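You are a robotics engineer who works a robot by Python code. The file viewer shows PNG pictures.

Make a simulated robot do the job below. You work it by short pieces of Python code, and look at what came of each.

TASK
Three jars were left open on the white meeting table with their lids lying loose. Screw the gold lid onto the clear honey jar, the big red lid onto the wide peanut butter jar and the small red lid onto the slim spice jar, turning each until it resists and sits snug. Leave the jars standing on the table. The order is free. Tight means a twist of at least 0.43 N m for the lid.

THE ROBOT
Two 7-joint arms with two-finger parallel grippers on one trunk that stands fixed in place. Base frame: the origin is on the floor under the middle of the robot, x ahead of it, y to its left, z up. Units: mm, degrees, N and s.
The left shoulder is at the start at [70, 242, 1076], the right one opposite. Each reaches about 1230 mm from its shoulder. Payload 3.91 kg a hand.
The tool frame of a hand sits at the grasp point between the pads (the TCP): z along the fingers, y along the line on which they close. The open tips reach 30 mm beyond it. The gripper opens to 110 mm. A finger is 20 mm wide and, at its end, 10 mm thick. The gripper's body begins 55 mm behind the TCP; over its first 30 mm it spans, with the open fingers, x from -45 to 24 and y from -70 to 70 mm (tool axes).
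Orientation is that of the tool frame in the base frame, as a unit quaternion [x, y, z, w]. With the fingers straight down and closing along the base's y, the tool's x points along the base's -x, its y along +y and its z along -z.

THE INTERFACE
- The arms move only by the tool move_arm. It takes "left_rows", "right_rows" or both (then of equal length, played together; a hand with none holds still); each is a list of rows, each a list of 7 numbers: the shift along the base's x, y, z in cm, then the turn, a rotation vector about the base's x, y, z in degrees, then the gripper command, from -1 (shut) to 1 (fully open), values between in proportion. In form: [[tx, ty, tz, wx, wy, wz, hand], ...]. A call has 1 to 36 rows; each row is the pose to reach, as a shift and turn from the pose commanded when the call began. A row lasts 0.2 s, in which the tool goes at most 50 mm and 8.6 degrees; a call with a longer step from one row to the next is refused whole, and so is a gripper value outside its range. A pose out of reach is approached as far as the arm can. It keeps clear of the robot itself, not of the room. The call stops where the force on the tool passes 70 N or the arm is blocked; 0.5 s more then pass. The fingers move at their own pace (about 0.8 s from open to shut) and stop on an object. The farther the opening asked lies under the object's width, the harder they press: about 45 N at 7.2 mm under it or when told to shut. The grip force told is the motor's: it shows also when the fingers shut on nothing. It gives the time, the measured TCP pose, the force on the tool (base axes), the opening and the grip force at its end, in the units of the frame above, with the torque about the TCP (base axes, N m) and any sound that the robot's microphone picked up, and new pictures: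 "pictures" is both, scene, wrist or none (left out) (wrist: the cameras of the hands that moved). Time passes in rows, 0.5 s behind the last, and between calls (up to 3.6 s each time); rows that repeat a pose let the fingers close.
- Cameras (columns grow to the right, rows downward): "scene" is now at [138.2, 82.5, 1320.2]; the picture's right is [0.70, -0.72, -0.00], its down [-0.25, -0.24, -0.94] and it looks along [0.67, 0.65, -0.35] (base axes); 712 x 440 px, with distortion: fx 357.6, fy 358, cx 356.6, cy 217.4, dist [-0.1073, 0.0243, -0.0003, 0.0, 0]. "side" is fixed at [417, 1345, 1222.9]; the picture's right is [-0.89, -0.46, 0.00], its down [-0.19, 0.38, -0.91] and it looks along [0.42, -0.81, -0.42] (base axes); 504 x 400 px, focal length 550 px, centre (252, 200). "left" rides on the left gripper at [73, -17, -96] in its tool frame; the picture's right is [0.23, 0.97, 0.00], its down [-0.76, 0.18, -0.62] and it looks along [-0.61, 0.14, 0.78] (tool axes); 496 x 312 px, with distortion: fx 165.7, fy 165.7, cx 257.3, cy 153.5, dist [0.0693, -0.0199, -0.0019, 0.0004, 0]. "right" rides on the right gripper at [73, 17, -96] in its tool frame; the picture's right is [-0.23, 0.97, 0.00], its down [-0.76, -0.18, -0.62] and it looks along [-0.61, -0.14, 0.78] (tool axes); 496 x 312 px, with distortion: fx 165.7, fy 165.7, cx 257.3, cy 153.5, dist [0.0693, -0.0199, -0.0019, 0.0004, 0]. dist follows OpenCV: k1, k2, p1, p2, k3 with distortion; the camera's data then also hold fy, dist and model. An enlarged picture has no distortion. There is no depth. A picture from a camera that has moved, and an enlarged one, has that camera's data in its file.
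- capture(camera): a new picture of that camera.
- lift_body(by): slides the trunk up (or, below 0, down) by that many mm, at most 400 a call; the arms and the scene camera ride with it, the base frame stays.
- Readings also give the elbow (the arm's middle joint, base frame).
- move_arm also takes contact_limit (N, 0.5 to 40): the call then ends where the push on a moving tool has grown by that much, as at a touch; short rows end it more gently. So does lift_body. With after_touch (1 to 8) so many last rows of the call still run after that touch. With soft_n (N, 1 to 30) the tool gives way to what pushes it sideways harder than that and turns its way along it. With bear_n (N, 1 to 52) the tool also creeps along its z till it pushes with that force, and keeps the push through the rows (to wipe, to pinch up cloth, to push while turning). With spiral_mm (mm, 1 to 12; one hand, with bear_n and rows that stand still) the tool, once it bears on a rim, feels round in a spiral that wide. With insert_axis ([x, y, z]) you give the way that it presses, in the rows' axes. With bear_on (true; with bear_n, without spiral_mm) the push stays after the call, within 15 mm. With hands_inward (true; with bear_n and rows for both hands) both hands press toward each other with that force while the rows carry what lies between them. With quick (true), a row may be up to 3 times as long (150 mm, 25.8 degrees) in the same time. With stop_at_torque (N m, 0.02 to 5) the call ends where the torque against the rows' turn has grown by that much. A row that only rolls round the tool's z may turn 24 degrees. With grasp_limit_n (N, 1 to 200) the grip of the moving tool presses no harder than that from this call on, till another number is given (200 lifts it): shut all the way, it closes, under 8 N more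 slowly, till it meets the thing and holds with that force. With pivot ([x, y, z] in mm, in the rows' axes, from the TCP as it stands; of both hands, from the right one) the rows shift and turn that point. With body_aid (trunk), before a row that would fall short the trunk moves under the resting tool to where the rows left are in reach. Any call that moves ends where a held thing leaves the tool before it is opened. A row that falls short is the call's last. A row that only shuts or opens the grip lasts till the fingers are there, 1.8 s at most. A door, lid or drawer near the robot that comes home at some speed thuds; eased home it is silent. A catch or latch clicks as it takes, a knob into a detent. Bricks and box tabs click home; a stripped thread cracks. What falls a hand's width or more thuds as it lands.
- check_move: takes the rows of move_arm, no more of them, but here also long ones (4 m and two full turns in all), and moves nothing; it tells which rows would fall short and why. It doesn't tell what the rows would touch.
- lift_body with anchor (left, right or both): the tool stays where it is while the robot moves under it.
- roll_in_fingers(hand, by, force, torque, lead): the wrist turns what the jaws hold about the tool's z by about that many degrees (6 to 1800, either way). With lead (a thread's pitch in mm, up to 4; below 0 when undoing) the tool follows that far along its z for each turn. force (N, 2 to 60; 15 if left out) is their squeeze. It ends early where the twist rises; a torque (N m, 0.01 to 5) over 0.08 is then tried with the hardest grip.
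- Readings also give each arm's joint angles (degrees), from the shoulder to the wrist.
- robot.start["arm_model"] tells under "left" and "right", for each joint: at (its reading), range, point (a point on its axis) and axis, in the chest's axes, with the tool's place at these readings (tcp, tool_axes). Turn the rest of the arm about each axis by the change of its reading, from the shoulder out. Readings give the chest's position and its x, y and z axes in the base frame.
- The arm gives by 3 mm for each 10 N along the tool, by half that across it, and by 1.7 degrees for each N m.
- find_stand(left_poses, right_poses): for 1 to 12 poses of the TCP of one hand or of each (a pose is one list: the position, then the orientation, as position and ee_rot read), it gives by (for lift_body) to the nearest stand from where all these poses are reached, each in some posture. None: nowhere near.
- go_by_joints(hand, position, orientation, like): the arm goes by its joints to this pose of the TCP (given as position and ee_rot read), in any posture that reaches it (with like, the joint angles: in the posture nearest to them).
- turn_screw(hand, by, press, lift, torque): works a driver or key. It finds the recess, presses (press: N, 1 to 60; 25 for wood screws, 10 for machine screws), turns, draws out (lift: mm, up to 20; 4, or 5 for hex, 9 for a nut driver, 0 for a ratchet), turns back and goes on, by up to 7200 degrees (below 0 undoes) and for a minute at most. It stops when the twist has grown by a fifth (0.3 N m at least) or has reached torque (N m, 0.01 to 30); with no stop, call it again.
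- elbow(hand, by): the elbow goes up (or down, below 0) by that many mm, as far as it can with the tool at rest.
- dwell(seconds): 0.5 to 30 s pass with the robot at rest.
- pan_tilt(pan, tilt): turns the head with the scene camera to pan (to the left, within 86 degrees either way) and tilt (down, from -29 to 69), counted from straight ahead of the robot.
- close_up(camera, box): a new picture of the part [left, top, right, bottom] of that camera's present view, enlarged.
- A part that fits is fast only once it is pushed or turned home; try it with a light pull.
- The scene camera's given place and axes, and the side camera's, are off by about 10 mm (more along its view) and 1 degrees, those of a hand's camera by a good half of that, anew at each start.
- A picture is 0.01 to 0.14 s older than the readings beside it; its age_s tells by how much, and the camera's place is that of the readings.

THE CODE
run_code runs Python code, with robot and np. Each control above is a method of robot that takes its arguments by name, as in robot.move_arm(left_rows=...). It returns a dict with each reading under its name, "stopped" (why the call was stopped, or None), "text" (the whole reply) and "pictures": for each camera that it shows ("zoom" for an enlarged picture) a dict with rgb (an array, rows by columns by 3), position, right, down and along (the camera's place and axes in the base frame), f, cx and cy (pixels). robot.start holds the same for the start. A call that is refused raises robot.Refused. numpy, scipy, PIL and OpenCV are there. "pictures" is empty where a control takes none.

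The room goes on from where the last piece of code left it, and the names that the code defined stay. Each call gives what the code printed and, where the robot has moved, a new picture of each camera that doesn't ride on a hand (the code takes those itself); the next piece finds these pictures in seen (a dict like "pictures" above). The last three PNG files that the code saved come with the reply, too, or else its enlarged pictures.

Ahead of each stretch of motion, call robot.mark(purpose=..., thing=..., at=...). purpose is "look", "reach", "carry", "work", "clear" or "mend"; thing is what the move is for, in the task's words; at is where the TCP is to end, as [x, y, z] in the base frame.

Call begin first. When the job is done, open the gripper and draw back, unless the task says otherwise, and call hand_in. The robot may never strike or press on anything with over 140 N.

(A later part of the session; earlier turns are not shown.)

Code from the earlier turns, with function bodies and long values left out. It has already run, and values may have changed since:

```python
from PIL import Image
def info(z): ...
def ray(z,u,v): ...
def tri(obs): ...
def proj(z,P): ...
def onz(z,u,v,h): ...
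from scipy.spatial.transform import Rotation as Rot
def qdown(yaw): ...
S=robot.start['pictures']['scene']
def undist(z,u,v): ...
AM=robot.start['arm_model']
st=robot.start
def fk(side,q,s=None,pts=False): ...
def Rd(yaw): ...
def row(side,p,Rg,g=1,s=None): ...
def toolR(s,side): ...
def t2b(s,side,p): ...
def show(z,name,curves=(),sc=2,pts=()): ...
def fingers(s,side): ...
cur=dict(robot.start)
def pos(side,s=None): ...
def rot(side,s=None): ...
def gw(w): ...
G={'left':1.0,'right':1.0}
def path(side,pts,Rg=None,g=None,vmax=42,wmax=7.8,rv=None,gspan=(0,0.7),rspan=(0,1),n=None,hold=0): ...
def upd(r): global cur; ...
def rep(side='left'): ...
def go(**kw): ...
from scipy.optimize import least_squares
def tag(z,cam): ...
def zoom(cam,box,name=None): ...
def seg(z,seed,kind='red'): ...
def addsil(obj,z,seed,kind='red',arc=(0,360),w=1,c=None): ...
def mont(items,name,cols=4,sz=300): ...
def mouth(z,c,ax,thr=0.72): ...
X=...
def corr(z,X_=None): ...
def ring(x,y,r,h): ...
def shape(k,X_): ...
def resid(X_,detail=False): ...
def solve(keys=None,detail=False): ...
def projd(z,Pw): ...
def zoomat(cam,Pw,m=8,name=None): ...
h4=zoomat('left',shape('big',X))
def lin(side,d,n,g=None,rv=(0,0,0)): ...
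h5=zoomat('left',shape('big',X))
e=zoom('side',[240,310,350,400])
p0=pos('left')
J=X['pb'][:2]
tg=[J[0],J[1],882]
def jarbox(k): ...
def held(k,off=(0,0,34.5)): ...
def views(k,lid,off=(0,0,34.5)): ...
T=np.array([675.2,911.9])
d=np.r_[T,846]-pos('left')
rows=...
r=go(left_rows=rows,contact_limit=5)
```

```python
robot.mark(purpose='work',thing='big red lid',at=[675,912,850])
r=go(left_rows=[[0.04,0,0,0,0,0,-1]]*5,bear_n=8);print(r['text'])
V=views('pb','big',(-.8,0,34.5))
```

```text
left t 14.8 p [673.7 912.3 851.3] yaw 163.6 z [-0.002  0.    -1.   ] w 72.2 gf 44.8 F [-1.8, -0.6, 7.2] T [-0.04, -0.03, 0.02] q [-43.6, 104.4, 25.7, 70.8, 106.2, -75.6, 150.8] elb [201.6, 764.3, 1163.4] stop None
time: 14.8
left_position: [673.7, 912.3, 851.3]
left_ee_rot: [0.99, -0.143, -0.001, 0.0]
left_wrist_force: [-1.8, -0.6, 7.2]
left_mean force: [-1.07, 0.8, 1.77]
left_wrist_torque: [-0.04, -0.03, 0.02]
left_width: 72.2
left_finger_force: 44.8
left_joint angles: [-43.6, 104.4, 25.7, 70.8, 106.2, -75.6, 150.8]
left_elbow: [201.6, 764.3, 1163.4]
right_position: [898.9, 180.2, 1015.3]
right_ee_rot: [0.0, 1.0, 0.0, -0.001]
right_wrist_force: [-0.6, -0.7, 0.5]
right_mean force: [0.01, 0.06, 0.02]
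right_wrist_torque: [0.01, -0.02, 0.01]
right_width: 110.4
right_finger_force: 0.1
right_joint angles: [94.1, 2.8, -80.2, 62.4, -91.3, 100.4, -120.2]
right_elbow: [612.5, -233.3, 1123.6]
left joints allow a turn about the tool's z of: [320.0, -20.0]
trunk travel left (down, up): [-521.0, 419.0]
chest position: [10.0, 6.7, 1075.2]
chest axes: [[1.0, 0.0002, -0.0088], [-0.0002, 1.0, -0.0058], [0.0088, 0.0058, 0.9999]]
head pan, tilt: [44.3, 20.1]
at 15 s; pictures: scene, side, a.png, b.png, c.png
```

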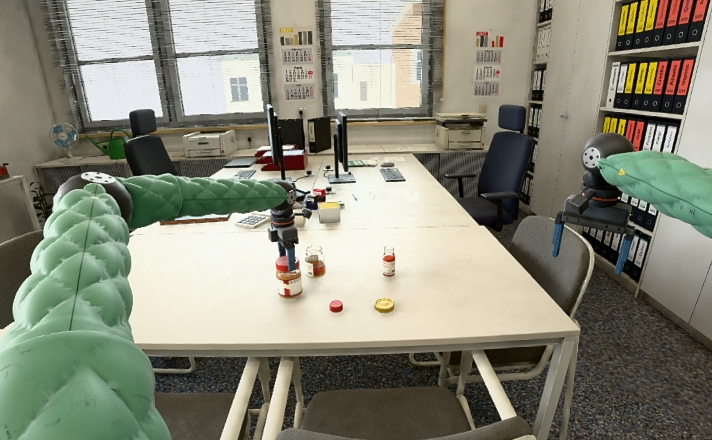

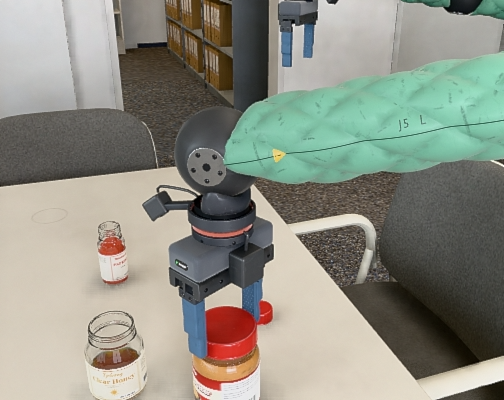

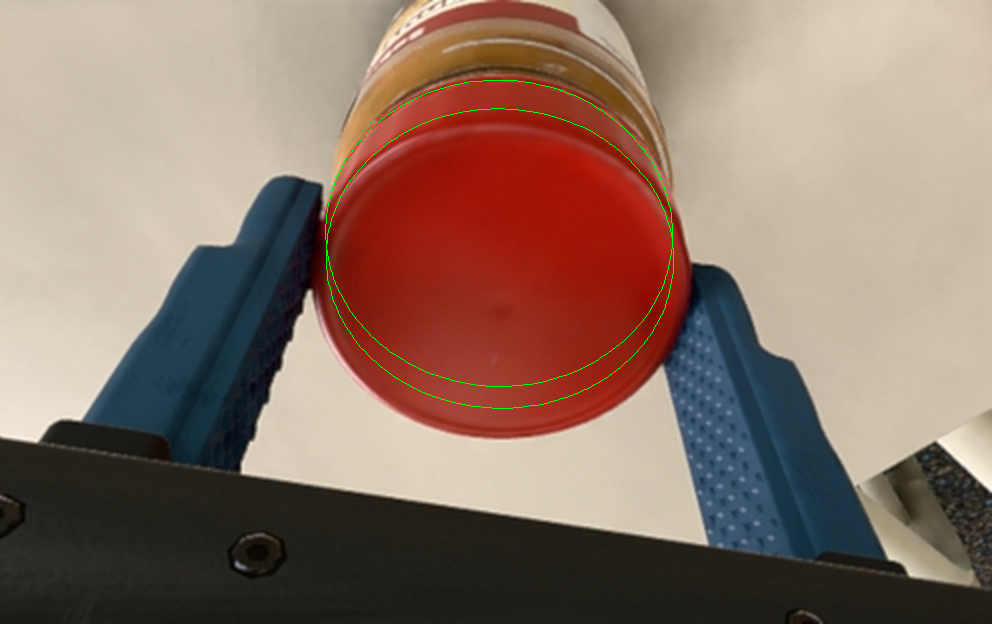

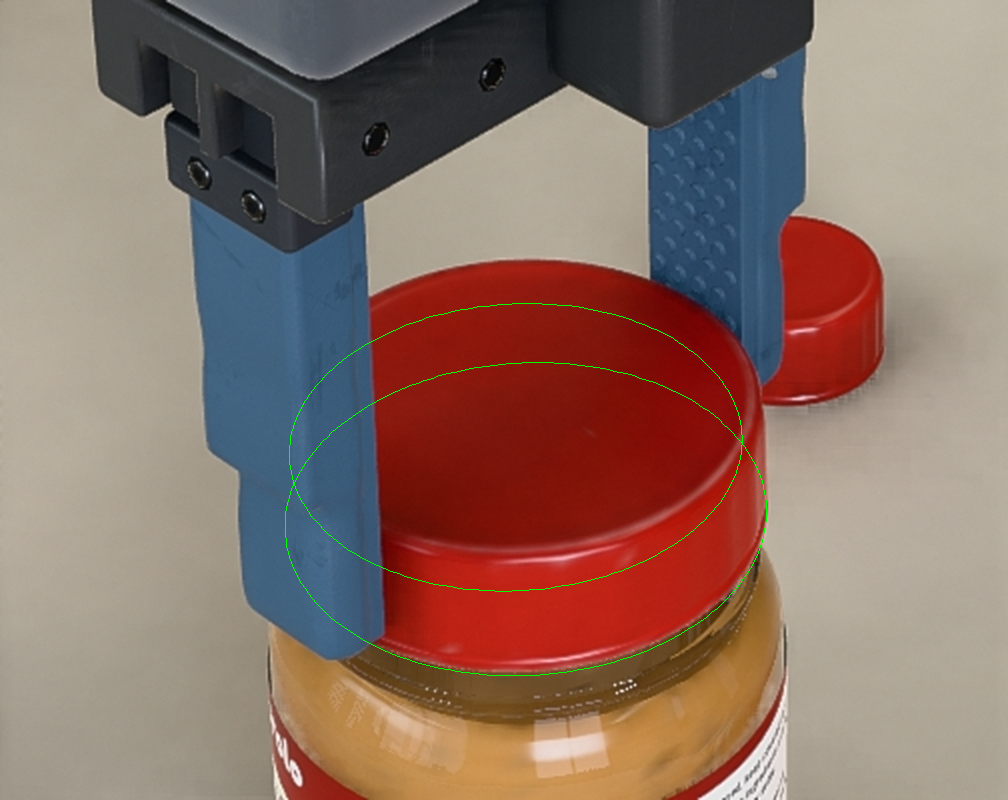

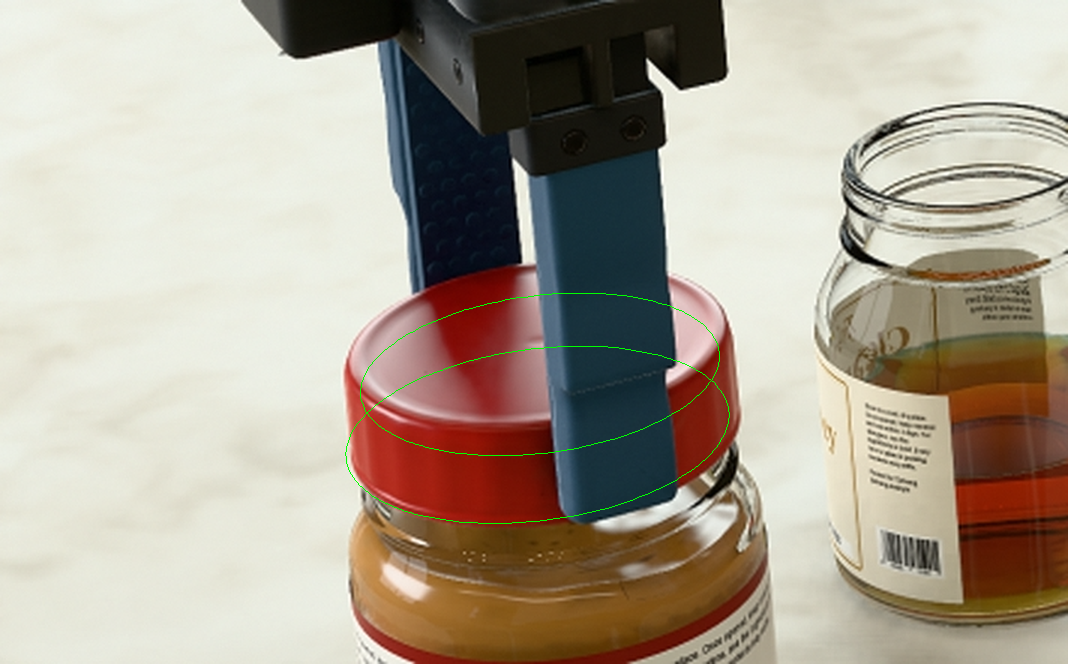

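```python
ref_pb=zoom('side',[180,320,270,400],'a')
def turn(deg,step,bear,tq,**kw):
    n=int(np.ceil(deg/step));ax=toolR(cur,'left')[:,2];ax=np.array([0,0,-1.])
    rows=[[0,0,0,*map(float,ax*deg*(i+1)/n),-1] for i in range(n)]
    r=go(left_rows=rows,bear_n=bear,stop_at_torque=tq,**kw)
    print([l for l in r['text'].split('\n') if not l.startswith(('left_','right_','chest','head','trunk','time'))]);return r
r=turn(312,13,22,0.6)
zoom('side',[180,320,270,400],'b');zoomat('scene',jarbox('pb'),15,'c');
```

```text
left t 21.0 p [676.1 909.7 847. ] yaw -147.5 z [ 0.001 -0.004 -1.   ] w 72.2 gf 44.6 F [-1.3, -2.4, 22.5] T [-0.17, -0.1, 0.29] q [-50.5, 102.5, 35.5, 70.2, 103.1, -77.7, -160.0] elb [194.6, 765.6, 1141.6] stop None
["left joints allow a turn about the tool's z of: [10.0, -340.0]"]
at 21 s; pictures: scene, side, a.png, b.png, c.png
```

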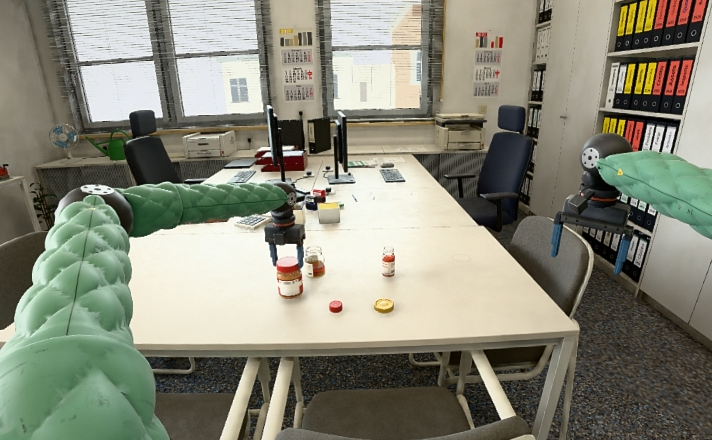

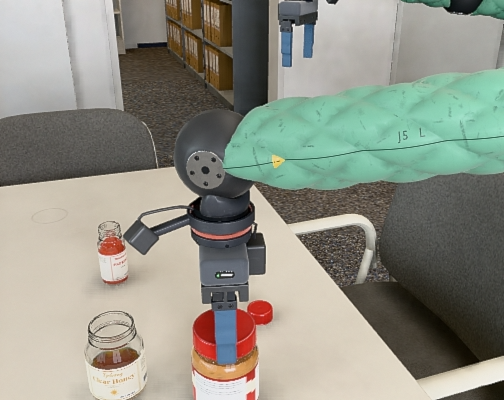

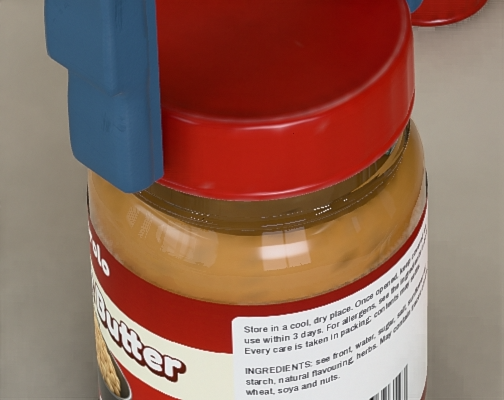

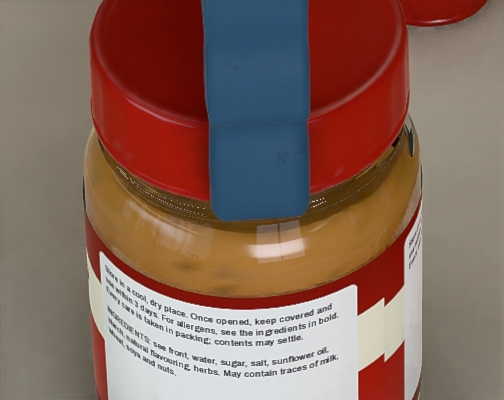

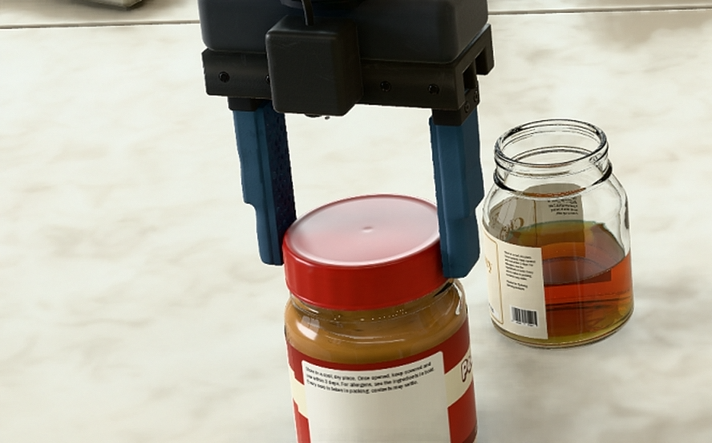

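```python
Sc=corr(tag(dict(S),'scene'));Sd=corr(tag(dict(st['pictures']['side']),'side'));TB=X['tab'][0]
for uv in [(579,331),(90,345),(330,339)]: print(onz(Sc,*undist(S,*uv),TB).round())
for uv in [(233,160),(432,399)]: print(onz(Sd,*uv,TB).round())
print('back',tri([(Sc,*undist(S,522,418)),(Sd,422,152)]))
for uv in [(404,172),(422,152),(450,148),(503,158)]:
    print(uv,[onz(Sd,*uv,h).round() for h in (800,840,880)])
for uv in [(530,438),(522,418),(400,432),(285,429)]:
    print(uv,[onz(Sc,*undist(S,*uv),h).round() for h in (800,840,880)])
def Rside(head,tilt):
    h,t=np.radians([head,tilt]);z=np.array([np.cos(h)*np.cos(t),np.sin(h)*np.cos(t),-np.sin(t)]);x=np.array([np.cos(h)*np.sin(t),np.sin(h)*np.sin(t),np.cos(t)])
    return Rot.from_matrix(np.c_[x,np.cross(z,x),z])
def ik(side,p,Rg,q0,w=0.02):
    lo,hi=np.array(AM[side]['range']).T;off=pos(side)-fk(side,cur[side+'_joint angles'],cur)[0]
    def f(q):
        t,Rm=fk(side,q,cur);return np.r_[t+off-p,3*(Rot.from_matrix(Rm)*Rg.inv()).as_rotvec(degrees=True),w*(q-q0)]
    s=least_squares(f,np.clip(q0,lo+2.1,hi-2.1),bounds=(lo+2,hi-2));return s.x,np.linalg.norm(s.fun[:6])
for C,hd in (([900,500],65),([920,480],80),([880,520],90),([950,450],70)):
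    for flip in (0,180):
        Rg=Rside(hd,12)*Rot.from_euler('z',flip,degrees=True);p=np.r_[C,TB+45]-12*Rg.as_matrix()[:,2]
        q,e=ik('right',p,Rg,np.array(cur['right_joint angles']));pp=fk('right',q,cur,True)[2]
        print(C,hd,flip,'turn %.0f'%np.degrees((Rg*rot('right').inv()).magnitude()),q.round(),round(e,1),pp[3].round(),pp[5].round(),robot.check_move(right_rows=[row('right',p,Rg,1,cur)])['text'])
```

```text
[1065.  181.  719.]
[ 142. 1089.  719.]
[611. 655. 719.]
[1073.  183.  719.]
[455. 793. 719.]
back (array([607.25496502, 174.81176341, 814.95136012]), [1.5, 1.5])
(404, 172) [array([620., 273., 800.]), array([601., 374., 840.]), array([581., 475., 880.])]
(422, 152) [array([613., 135., 800.]), array([594., 250., 840.]), array([575., 364., 880.])]
(450, 148) [array([561.,  80., 800.]), array([547., 199., 840.]), array([534., 319., 880.])]
(503, 158) [array([448.,  96., 800.]), array([445., 214., 840.]), array([442., 332., 880.])]
(530, 438) [array([594., 153., 800.]), array([558., 147., 840.]), array([523., 141., 880.])]
(522, 418) [array([623., 178., 800.]), array([586., 170., 840.]), array([548., 162., 880.])]
(400, 432) [array([466., 317., 800.]), array([441., 299., 840.]), array([415., 280., 880.])]
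(285, 429) [array([340., 459., 800.]), array([324., 429., 840.]), array([308., 400., 880.])]
[900, 500] 65 0 turn 131 [  47.  -20.  -41.   53. -122.   30.  -41.] 0.0 [453. -32. 756.] [809. 315. 814.] every row is in reach
[900, 500] 65 180 turn 98 [  73.  -10.  -95.   53. -127.    1. -156.] 0.0 [ 572. -114.  918.] [809. 315. 814.] every row is in reach
[920, 480] 80 0 turn 120 [ 59. -15. -57.  42. -73.  35. -70.] 0.0 [523. -73. 831.] [878. 279. 814.] every row is in reach
[920, 480] 80 180 turn 107 [  84.  -15. -122.   42. -138.  -27. -120.] 0.0 [ 580.  -74. 1007.] [878. 279. 814.] right hand would fall short: row 1 (row 1: joint 7 at its end (1 is at the shoulder); short by 100.0 mm and 28.0 degrees; another posture of the arm reaches the last pose; with body_aid the robot looks for a place from which the rows are in reach)
[880, 520] 90 0 turn 113 [ 60. -20. -56.  36. -68.  44. -78.] 0.0 [514. -31. 848.] [872. 316. 814.] every row is in reach
[880, 520] 90 180 turn 113 [  84.  -20. -126.   36. -143.  -38. -114.] 0.0 [ 562.  -29. 1002.] [872. 316. 814.] right hand would fall short: row 1 (row 1: joint 7 at its end (1 is at the shoulder); short by 138.0 mm and 37.0 degrees; another posture of the arm reaches the last pose; with body_aid the robot looks for a place from which the rows are in reach)
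[950, 450] 70 0 turn 127 [ 59. -12. -60.  47. -81.  25. -57.] 0.0 [ 529. -104.  823.] [875. 258. 814.] every row is in reach
[950, 450] 70 180 turn 101 [  83.  -11. -115.   47. -132.  -16. -131.] 0.0 [ 590. -111.  995.] [875. 258. 814.] every row is in reach
at 21 s; pictures: scene, side
```

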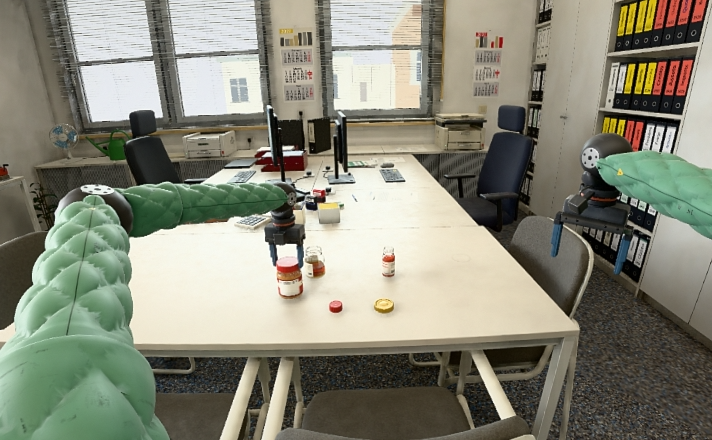

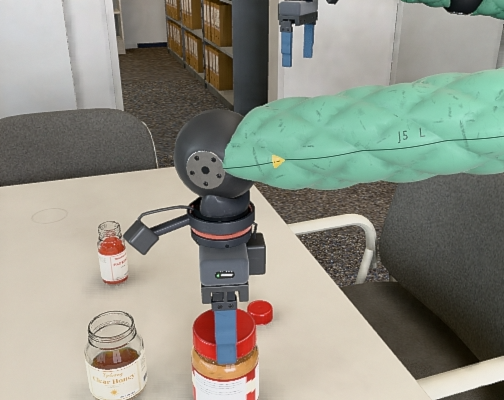

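```python
C=np.array([940,460.]);RV=Rside(70,12);zV=RV.as_matrix()[:,2];pV=np.r_[C,TB+46]-12*zV;print(pV)
p0=pos('left')
lrows=path('left',[[p0[0]+3,p0[1]-5,p0[2]+45],[760,770,905],[915,600,895],[C[0]+8,C[1]+25,872],[C[0],C[1],856]],Rd(-92))
print(len(lrows),robot.check_move(left_rows=lrows)['text'])
rrows=path('right',[[915,380,850],pV],RV)
print(len(rrows),robot.check_move(right_rows=rrows)['text'])
def lean(yaw,head,a): 
    h=np.radians(head);return Rot.from_rotvec(np.array([np.sin(h),-np.cos(h),0])*a,degrees=True)*Rd(yaw)
print(lean(44,44,20).as_matrix().round(2))
seq=[([*C,856],Rd(-92)),([675,912,860],Rd(-92)),([700,900,900],Rd(-20)),([800,945,810],lean(20,44,20)),([*C,810],lean(0,14,20)),([814,644,752],Rd(20))]
print(robot.check_move(left_rows=[row('left',p,R_,-1,cur) for p,R_ in seq])['text'])
seq=[([*C,856],Rd(-92)),([970,757,820],lean(30,30,20)),([*C,810],lean(14,14,20)),([714,743,752],Rd(20)),([*C,840],Rd(20)),([950,745,840],Rd(20))]
print(robot.check_move(left_rows=[row('left',p,R_,-1,cur) for p,R_ in seq])['text'])
```

```text
[935.98544581 448.97010301 767.77505267]
20 every row is in reach
19 every row is in reach
[[-0.68 -0.69  0.25]
 [-0.65  0.72  0.24]
 [-0.34  0.   -0.94]]
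every row is in reach
left hand would fall short: row 2, 6 (row 2: joint 1, 2, 5 at its end (1 is at the shoulder); short by 7.0 mm and 3.0 degrees; another posture of the arm reaches the last pose; with body_aid the robot looks for a place from which the rows are in reach)
at 21 s; pictures: scene, side
```

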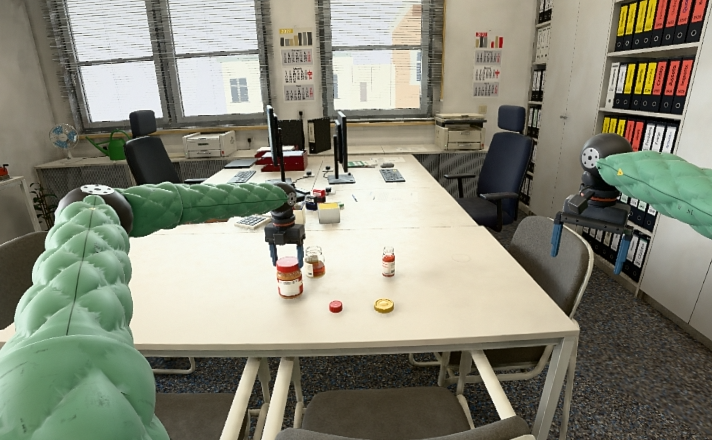

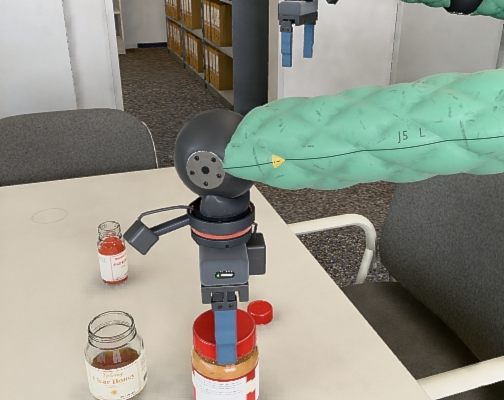

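```python
hV=np.array([np.cos(np.radians(70)),np.sin(np.radians(70))])
lrows=path('left',[[p0[0]+3,p0[1]-5,p0[2]+45],[760,770,900],[925,610,890],[*(C+85*hV),875]],Rd(-92),n=20,rspan=(0.08,1))
rrows=path('right',[[915,380,860],pV+[0,0,18]],RV,n=20)
print(robot.check_move(left_rows=lrows,right_rows=rrows)['text'])
robot.mark(purpose='carry',thing='peanut butter jar',at=[*C,848])
r=go(left_rows=lrows,right_rows=rrows,pictures='wrist')
Image.fromarray(r['pictures']['right']['rgb']).resize((992,624),Image.LANCZOS).save('R.png')
zoom('side',[100,60,400,290],'a');zoom('scene',[380,190,640,370],'b');
```

```text
every row is in reach
left t 25.5 p [966.7 541.4 864. ] yaw -92.9 z [-0.004 -0.004 -1.   ] w 72.2 gf 45.2 F [-0.1, 0.0, -5.8] T [-0.03, 0.02, 0.0] q [-64.1, 143.4, 31.0, 61.4, 131.6, -66.5, -88.0] elb [486.0, 549.3, 1237.7] stop None
right t 25.5 p [935.8 450.3 783.9] yaw -109.9 z [ 0.333  0.919 -0.21 ] w 110.4 gf 0.1 F [-0.2, -0.4, 0.3] T [0.01, 0.01, 0.02] q [59.6, -11.5, -60.4, 49.9, -86.1, 24.3, -51.2] elb [528.6, -102.6, 827.5] stop None
at 25 s; pictures: scene, side, R.png, a.png, b.png
```

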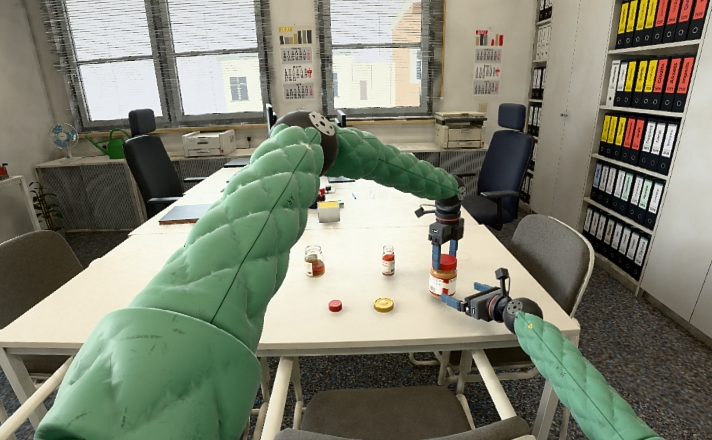

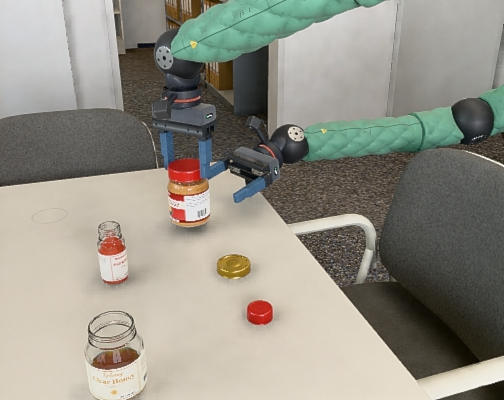

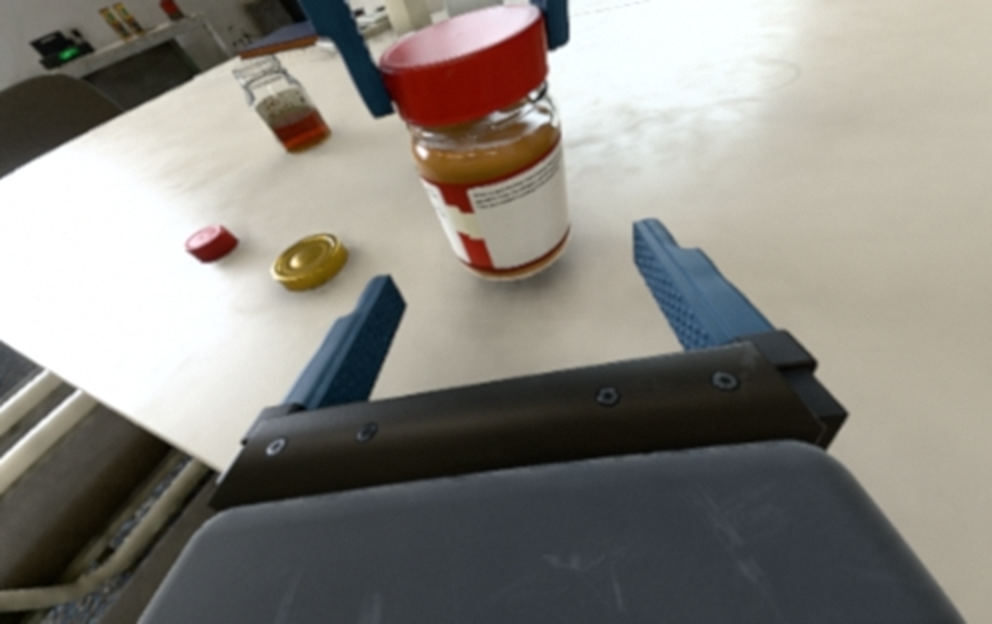

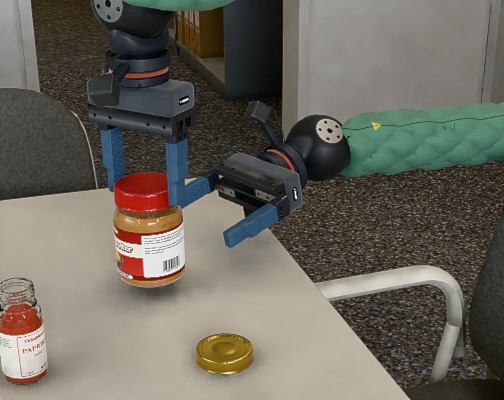

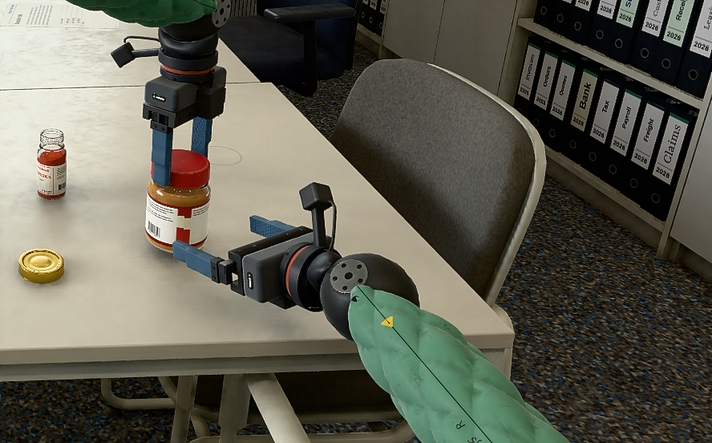

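```python
lrows=path('left',[[*(C+20*hV),858],[*C,849]],Rd(-92),n=7)
rrows=path('right',[pV],RV,n=7)
t=robot.check_move(left_rows=lrows,right_rows=rrows)['text'];print(t)
if t.startswith('every'):
    go(left_rows=lrows,right_rows=rrows)
    yV=toolR(cur,'right')[:,1];jc=t2b(cur,'left',[0,0,82])[0];e=(jc-pos('right'))@toolR(cur,'right');print('jar in right tool',e)
    robot.mark(purpose='reach',thing='peanut butter jar',at=pV.tolist())
    if abs(e[1])<6:
        r=go(right_rows=lin('right',yV*e[1],1,g=gw(92))+lin('right',yV*e[1],1,g=-1),pictures='wrist');rep('left')
        Image.fromarray(r['pictures']['right']['rgb']).resize((992,624),Image.LANCZOS).save('R.png')
    zoom('side',[150,130,280,240],'a')
```

```text
every row is in reach
left t 27.7 p [940.1 462.1 849.5] yaw -91.9 z [ 0.003 -0.    -1.   ] w 72.2 gf 44.4 F [-0.5, -0.8, -5.9] T [-0.01, 0.0, -0.01] q [-62.3, 143.4, 33.4, 72.2, 126.2, -62.9, -76.3] elb [480.4, 546.5, 1255.6] stop None
right t 27.7 p [936.3 448.  768.5] yaw -109.9 z [ 0.333  0.919 -0.21 ] w 110.4 gf 0.0 F [-0.5, 0.1, 0.3] T [0.02, -0.01, 0.01] q [58.5, -11.9, -59.4, 48.7, -84.9, 24.6, -54.3] elb [523.1, -98.7, 820.4] stop None
jar in right tool [ 2.09167547 -1.00894395 14.51073729]
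right t 30.1 p [935.4 447.5 768.9] yaw -109.7 z [ 0.328  0.92  -0.214] w 77.4 gf 45.4 F [3.6, 1.6, -2.8] T [-0.13, 0.12, -0.04] q [58.6, -11.5, -60.0, 49.4, -85.3, 24.5, -52.7] elb [526.5, -102.7, 820.7] stop None
left t 30.1 p [940.6 461.  851.3] yaw -91.9 z [-0.004 -0.004 -1.   ] w 72.2 gf 44.6 F [-4.2, -1.7, -1.9] T [-0.07, 0.16, -0.05] q [-62.2, 143.4, 33.5, 72.1, 126.4, -63.3, -76.5] elb [478.0, 551.1, 1257.3] stop None
at 30 s; pictures: scene, side, R.png, a.png
```

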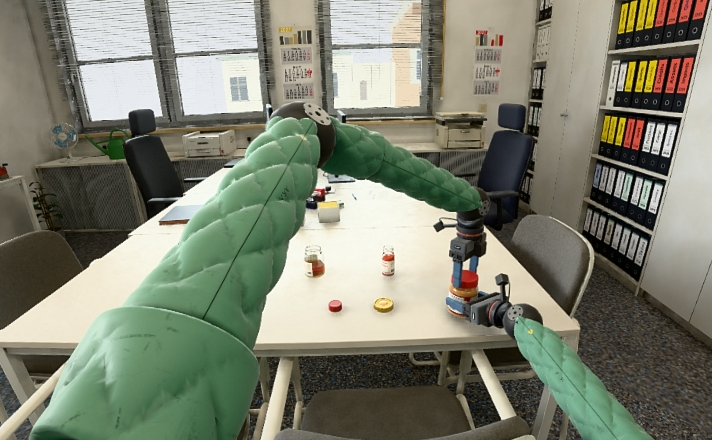

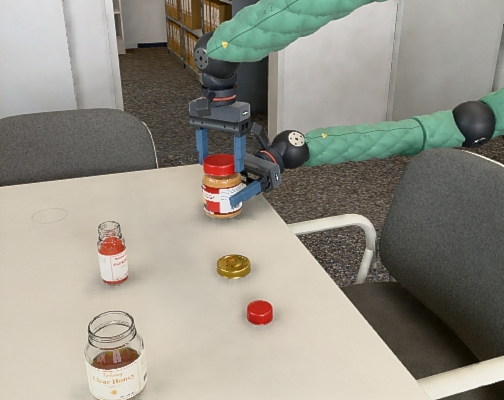

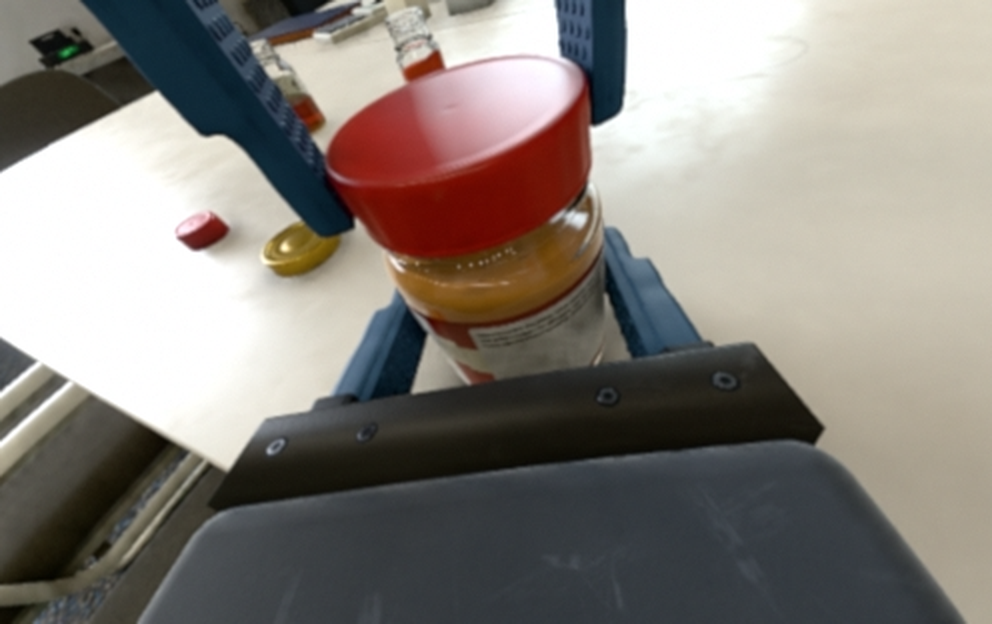

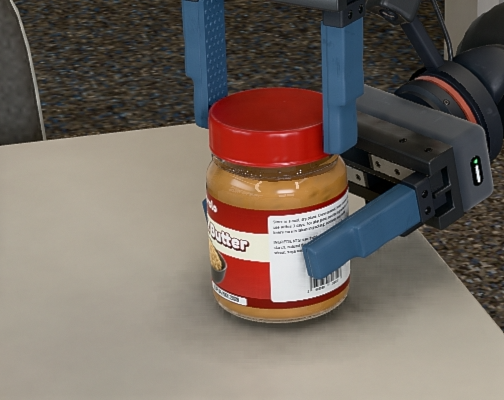

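```python
def turn(deg,step,tq,**kw):
    n=int(np.ceil(deg/step));ax=np.array([0,0,-1.])
    rows=[[0,0,0,*map(float,ax*deg*(i+1)/n),-1] for i in range(n)]
    r=go(left_rows=rows,stop_at_torque=tq,**kw);rep('right')
    print([l for l in r['text'].split('\n') if not l.startswith(('left_','right_','chest','head','trunk','time'))]);return r
robot.mark(purpose='work',thing='big red lid',at=pos('left').tolist())
r=turn(72,3,0.66,pictures='wrist')
zoom('side',[150,130,280,240],'a');zoom('right',[130,0,370,200],'b');
```

```text
left t 31.2 p [940.6 460.7 850.9] yaw -97.0 z [-0.006 -0.002 -1.   ] w 72.2 gf 45.1 F [-2.3, 1.1, -6.6] T [0.02, 0.04, -0.02] q [-62.6, 143.0, 34.4, 72.1, 125.5, -63.9, -81.0] elb [480.7, 550.9, 1251.9] stop stopped in row 3 (left hand): the torque grew by the amount asked; the commanded pose is now the measured one
right t 31.2 p [934.9 447.6 768.5] yaw -110.8 z [ 0.345  0.915 -0.21 ] w 77.4 gf 45.1 F [1.8, -0.2, -1.3] T [0.05, 0.1, 0.04] q [58.7, -11.2, -60.9, 50.0, -86.5, 23.2, -50.5] elb [527.1, -103.7, 817.9] stop stopped in row 3 (left hand): the torque grew by the amount asked; the commanded pose is now the measured one
["left joints allow a turn about the tool's z of: [90.0, -250.0]", 'stopped in row 3 (left hand): the torque grew by the amount asked; the commanded pose is now the measured one']
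at 31 s; pictures: scene, side, a.png, b.png
```

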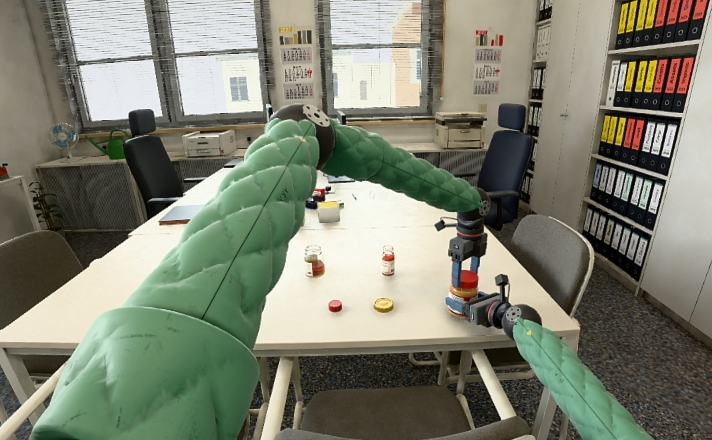

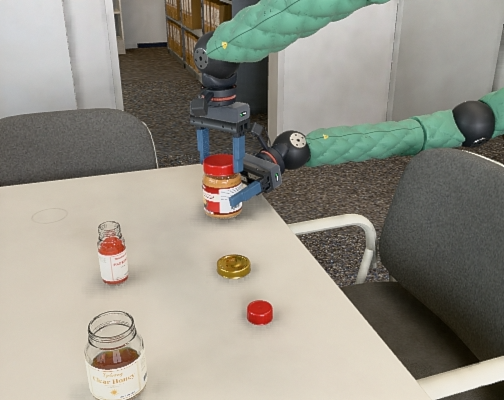

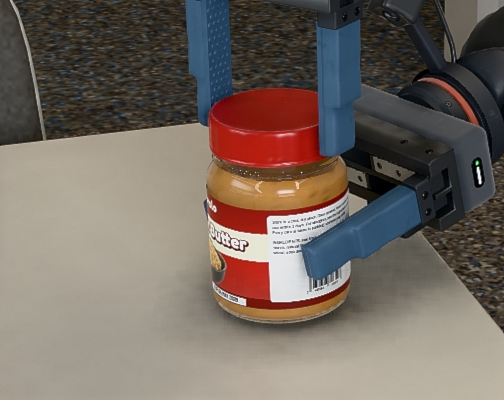

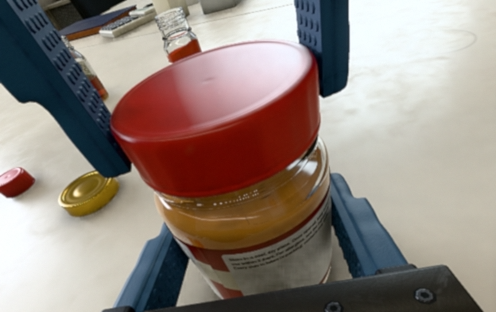

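```python
def snug(deg):
    rows=[[0,0,0,0,0,-deg*k,-1] for k in (0.5,1)]
    r=go(left_rows=rows);rep('right')
    print([l for l in r['text'].split('\n') if not l.startswith(('left_','right_','chest','head','trunk','time'))]);return r
r=snug(3)
```

```text
left t 32.0 p [940.8 461.3 851.8] yaw -98.5 z [-0.002 -0.001 -1.   ] w 72.2 gf 45.0 F [-0.2, 0.6, -8.5] T [0.09, -0.06, 0.76] q [-62.8, 142.8, 34.7, 72.1, 125.1, -63.8, -82.5] elb [477.3, 553.1, 1253.7] stop None
right t 32.0 p [934.4 447.9 768.9] yaw -111.9 z [ 0.363  0.908 -0.211] w 77.4 gf 45.1 F [-0.2, 0.2, 0.9] T [-0.02, 0.06, -0.75] q [59.0, -10.9, -62.2, 50.5, -88.2, 21.4, -47.5] elb [527.2, -110.1, 820.3] stop None
["left joints allow a turn about the tool's z of: [80.0, -260.0]"]
at 32 s; pictures: scene, side
```

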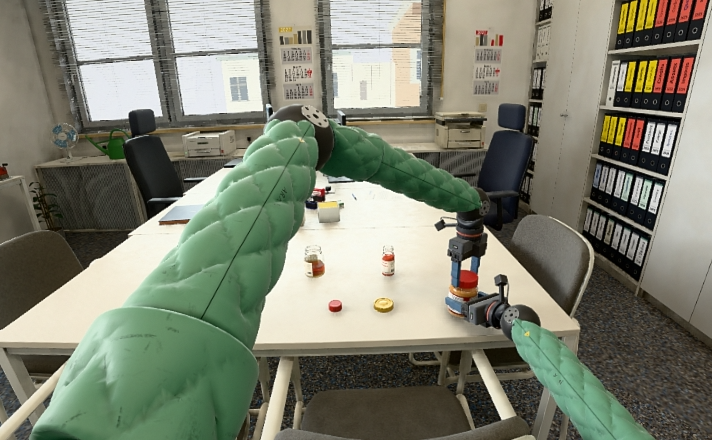

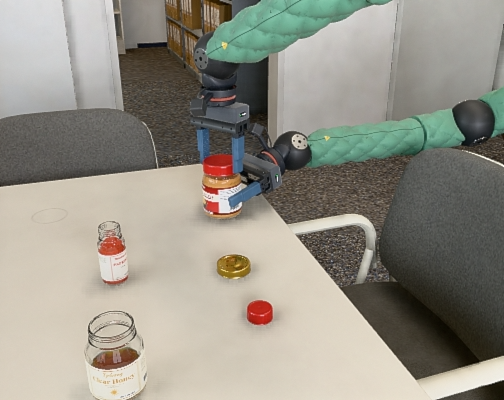

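```python
pW=pV-np.r_[45*hV,0]
robot.mark(purpose='clear',thing='peanut butter jar',at=pW.tolist())
go(right_rows=[[0,0,0,0,0,0,gw(100)]])
p0=pos('left');J=X['pb'][:2]
lrows=path('left',[[*(C+45*hV),872],[900,620,888],[760,780,888],[J[0]+6,J[1]-10,872],[*J,856]],Rd(-96),n=18)
rrows=path('right',[pW],RV,n=6);rrows+=[rrows[-1]]*12
t=robot.check_move(left_rows=lrows,right_rows=rrows)['text'];print(t)
if t.startswith('every'):
    robot.mark(purpose='carry',thing='peanut butter jar',at=[*J,847])
    go(left_rows=lrows,right_rows=rrows)
    d=np.r_[J,843]-pos('left')
    r=go(left_rows=lin('left',d,6),contact_limit=4)
    zoom('side',[160,280,300,400],'a')
```

```text
right t 32.5 p [933.8 448.2 769.8] yaw -111.3 z [ 0.353  0.911 -0.212] w 100.2 gf 0.1 F [0.2, 0.0, 0.3] T [0.03, 0.0, 0.0] q [58.8, -11.2, -61.3, 50.1, -87.0, 22.6, -49.6] elb [530.5, -104.5, 820.4] stop None
every row is in reach
left t 36.5 p [674.7 912.1 854.5] yaw -95.7 z [-0.003  0.003 -1.   ] w 72.2 gf 44.6 F [0.2, -0.2, -6.3] T [0.01, -0.01, 0.01] q [-40.5, 105.8, 21.1, 71.2, 107.9, -74.6, -108.6] elb [199.7, 757.7, 1178.0] stop None
right t 36.5 p [920.7 407.4 767.6] yaw -109.9 z [ 0.333  0.919 -0.21 ] w 100.2 gf 0.0 F [-0.1, -0.3, -0.2] T [0.02, -0.01, 0.02] q [57.2, -5.3, -62.5, 58.2, -88.1, 23.3, -46.7] elb [530.1, -159.0, 801.5] stop None
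left t 38.2 p [675.3 911.3 848.6] yaw -95.7 z [-0.003  0.003 -1.   ] w 72.2 gf 45.2 F [-0.8, -0.5, -6.2] T [0.0, 0.0, 0.01] q [-41.3, 105.9, 21.2, 71.1, 108.2, -73.9, -108.7] elb [201.5, 758.1, 1174.4] stop stopped in row 6 (left hand): the force on the tool changed by as much as was asked; the commanded pose now lies on the row's line, as far along as the tool got
at 38 s; pictures: scene, side, a.png
```

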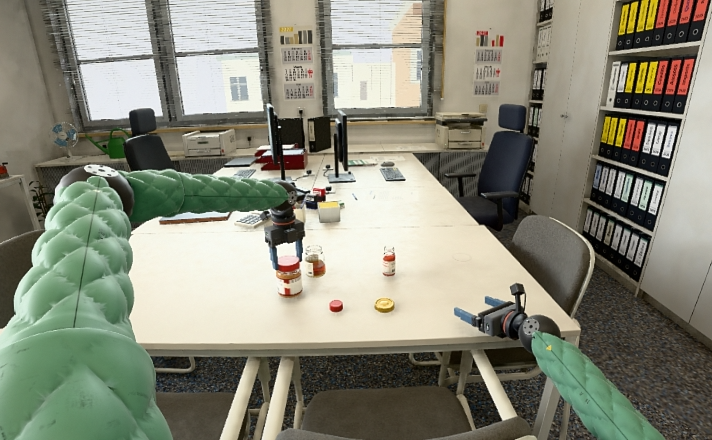

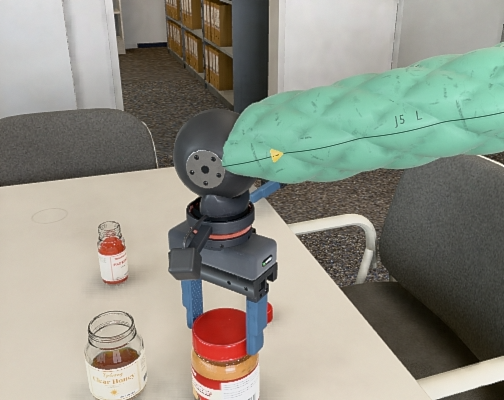

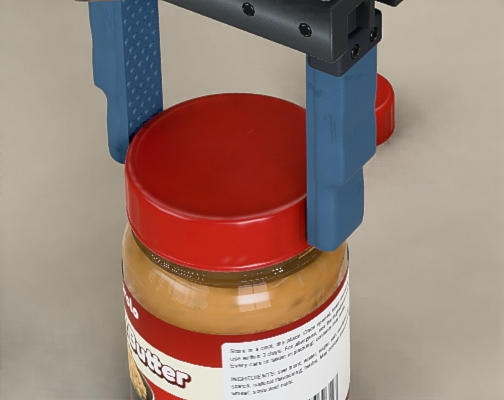

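```python
robot.mark(purpose='clear',thing='peanut butter jar',at=[675,912,885])
go(left_rows=lin('left',[0,0,-2.5],1)+lin('left',[0,0,-2.5],1,g=gw(92)))
H=X['honey'][:2].copy();RH=lean(44,44,15);zH=RH.as_matrix()[:,2];gH=np.r_[H,TB+54]-16*zH;print(gH)
p0=pos('left')
rows=path('left',[p0+[0,0,38],[740,920,898],gH-75*zH],RH,rspan=(0.1,1),wmax=8.4)
t=robot.check_move(left_rows=rows+[row('left',gH,RH,0,cur)])['text'];print(len(rows),t)
if t.startswith('every'):
    robot.mark(purpose='reach',thing='honey jar',at=gH.tolist())
    go(left_rows=rows)
    hb=[ring(*H,33.5,TB+2),ring(*H,33.5,TB+66),shape('honey',X)]
    h6=zoomat('left',np.vstack(hb),20);show(corr(h6),'a',hb)
    e=zoom('side',[40,240,200,400]);show(corr(e),'b',hb)
```

```text
left t 38.9 p [675.  911.4 843.8] yaw -95.7 z [-0.004  0.002 -1.   ] w 92.2 gf 0.1 F [0.0, 0.6, -0.1] T [0.0, 0.0, 0.0] q [-42.1, 106.1, 21.4, 70.7, 108.6, -73.5, -109.1] elb [202.6, 755.6, 1173.0] stop None
[805.40256636 946.67524651 788.73492561]
22 every row is in reach
left t 44.4 p [790.9 932.  861.4] yaw 44.2 z [ 0.178  0.184 -0.967] w 92.2 gf 0.0 F [0.5, 0.0, -0.4] T [0.01, 0.03, -0.02] q [-51.0, 121.0, 13.7, 60.2, 122.1, -53.8, 27.7] elb [316.3, 699.6, 1227.6] stop None
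at 44 s; pictures: scene, side, a.png, b.png
```

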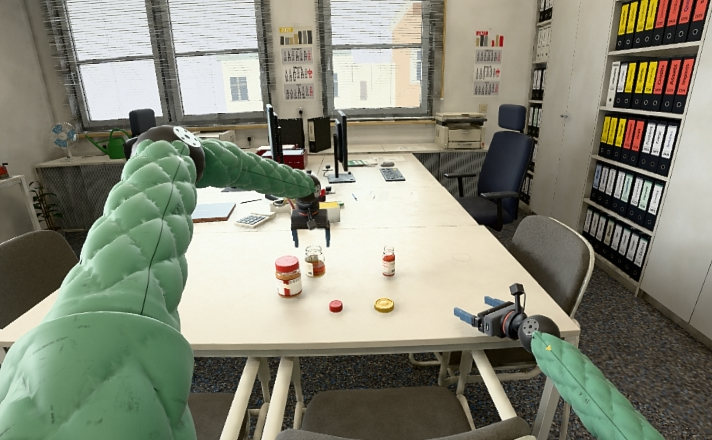

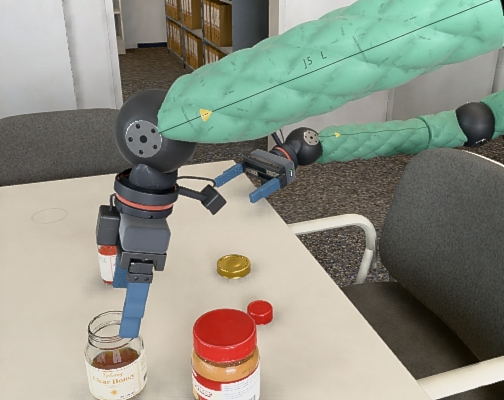

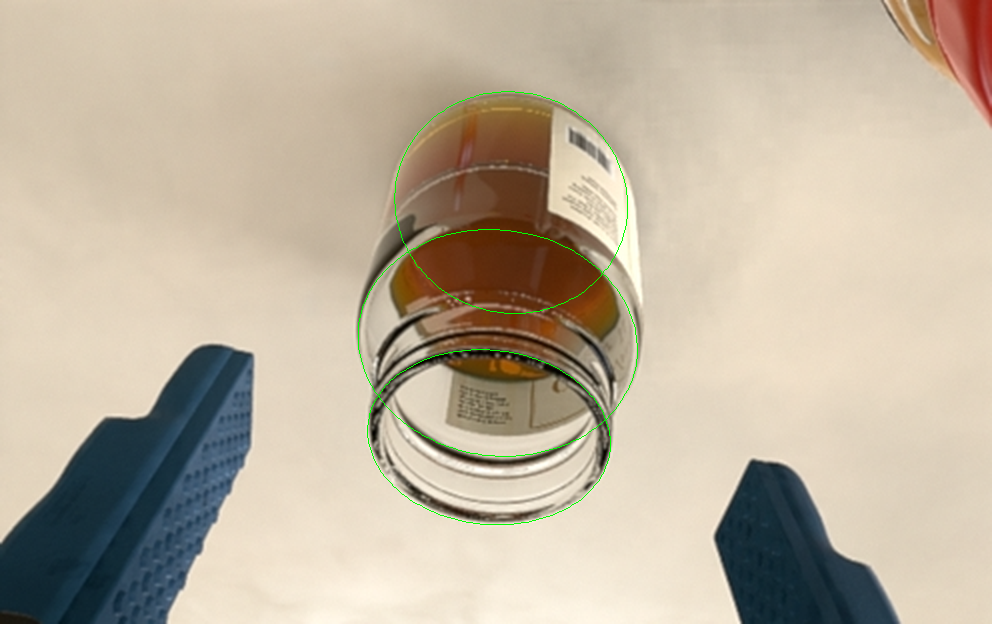

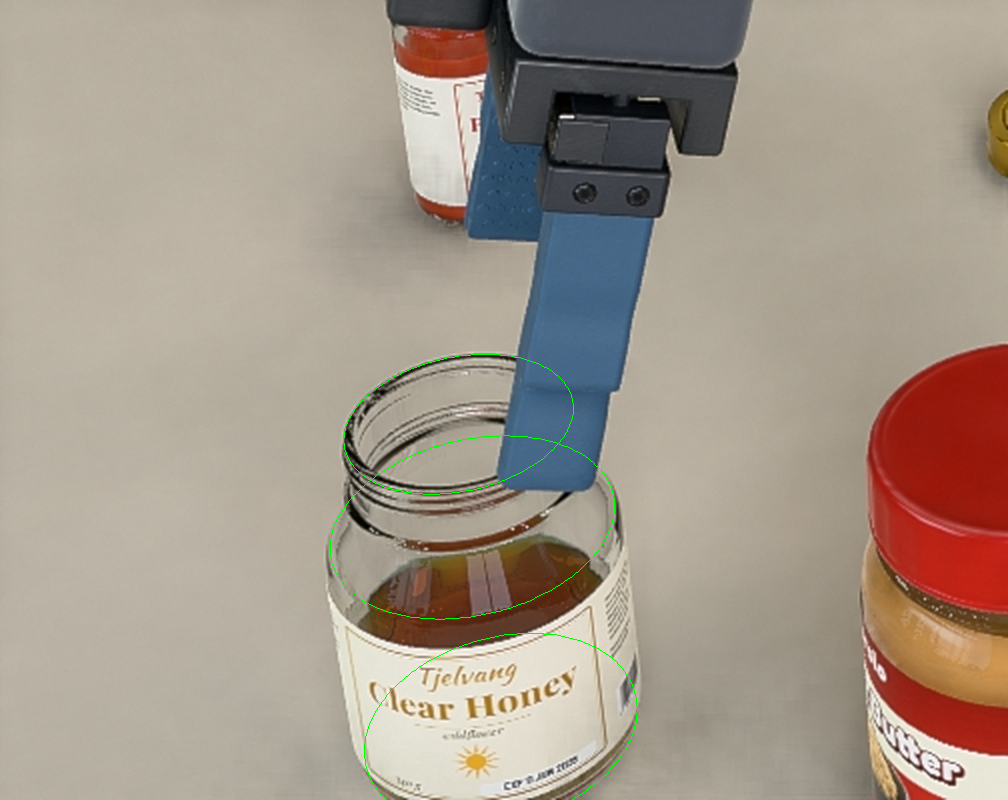

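```python
go(left_rows=path('left',[gH],RH,vmax=25))
d=gH-pos('left');print(d)
if np.linalg.norm(d)<5:
    d=0.7*d*(np.linalg.norm(d)>1)
    go(left_rows=lin('left',d,1,g=gw(78))+lin('left',d,1,g=-1))
sH=dict(cur);offH=(np.r_[H,TB]-pos('left'))@toolR(cur,'left');print(offH)
h6=zoomat('left',np.vstack(hb),20);show(corr(h6),'a',hb)
e=zoom('side',[40,240,200,400]);show(corr(e),'b',hb)
```

```text
left t 46.1 p [804.2 949.2 787.9] yaw 44.1 z [ 0.187  0.178 -0.966] w 92.2 gf 0.1 F [0.7, -0.2, -0.1] T [0.03, 0.01, -0.02] q [-63.1, 121.6, 19.6, 53.5, 126.1, -49.9, 23.9] elb [349.8, 695.6, 1180.9] stop None
[ 1.20256636 -2.52475349  0.83492561]
left t 47.1 p [805.6 947.  788. ] yaw 43.9 z [ 0.184  0.175 -0.967] w 68.3 gf 45.3 F [-1.1, 0.0, -0.6] T [0.03, 0.02, -0.03] q [-63.1, 121.7, 19.8, 53.5, 126.2, -50.2, 23.8] elb [348.7, 695.0, 1178.9] stop None
[1.37861763e+01 3.42738276e-02 6.74285670e+01]
at 47 s; pictures: scene, side, a.png, b.png
```

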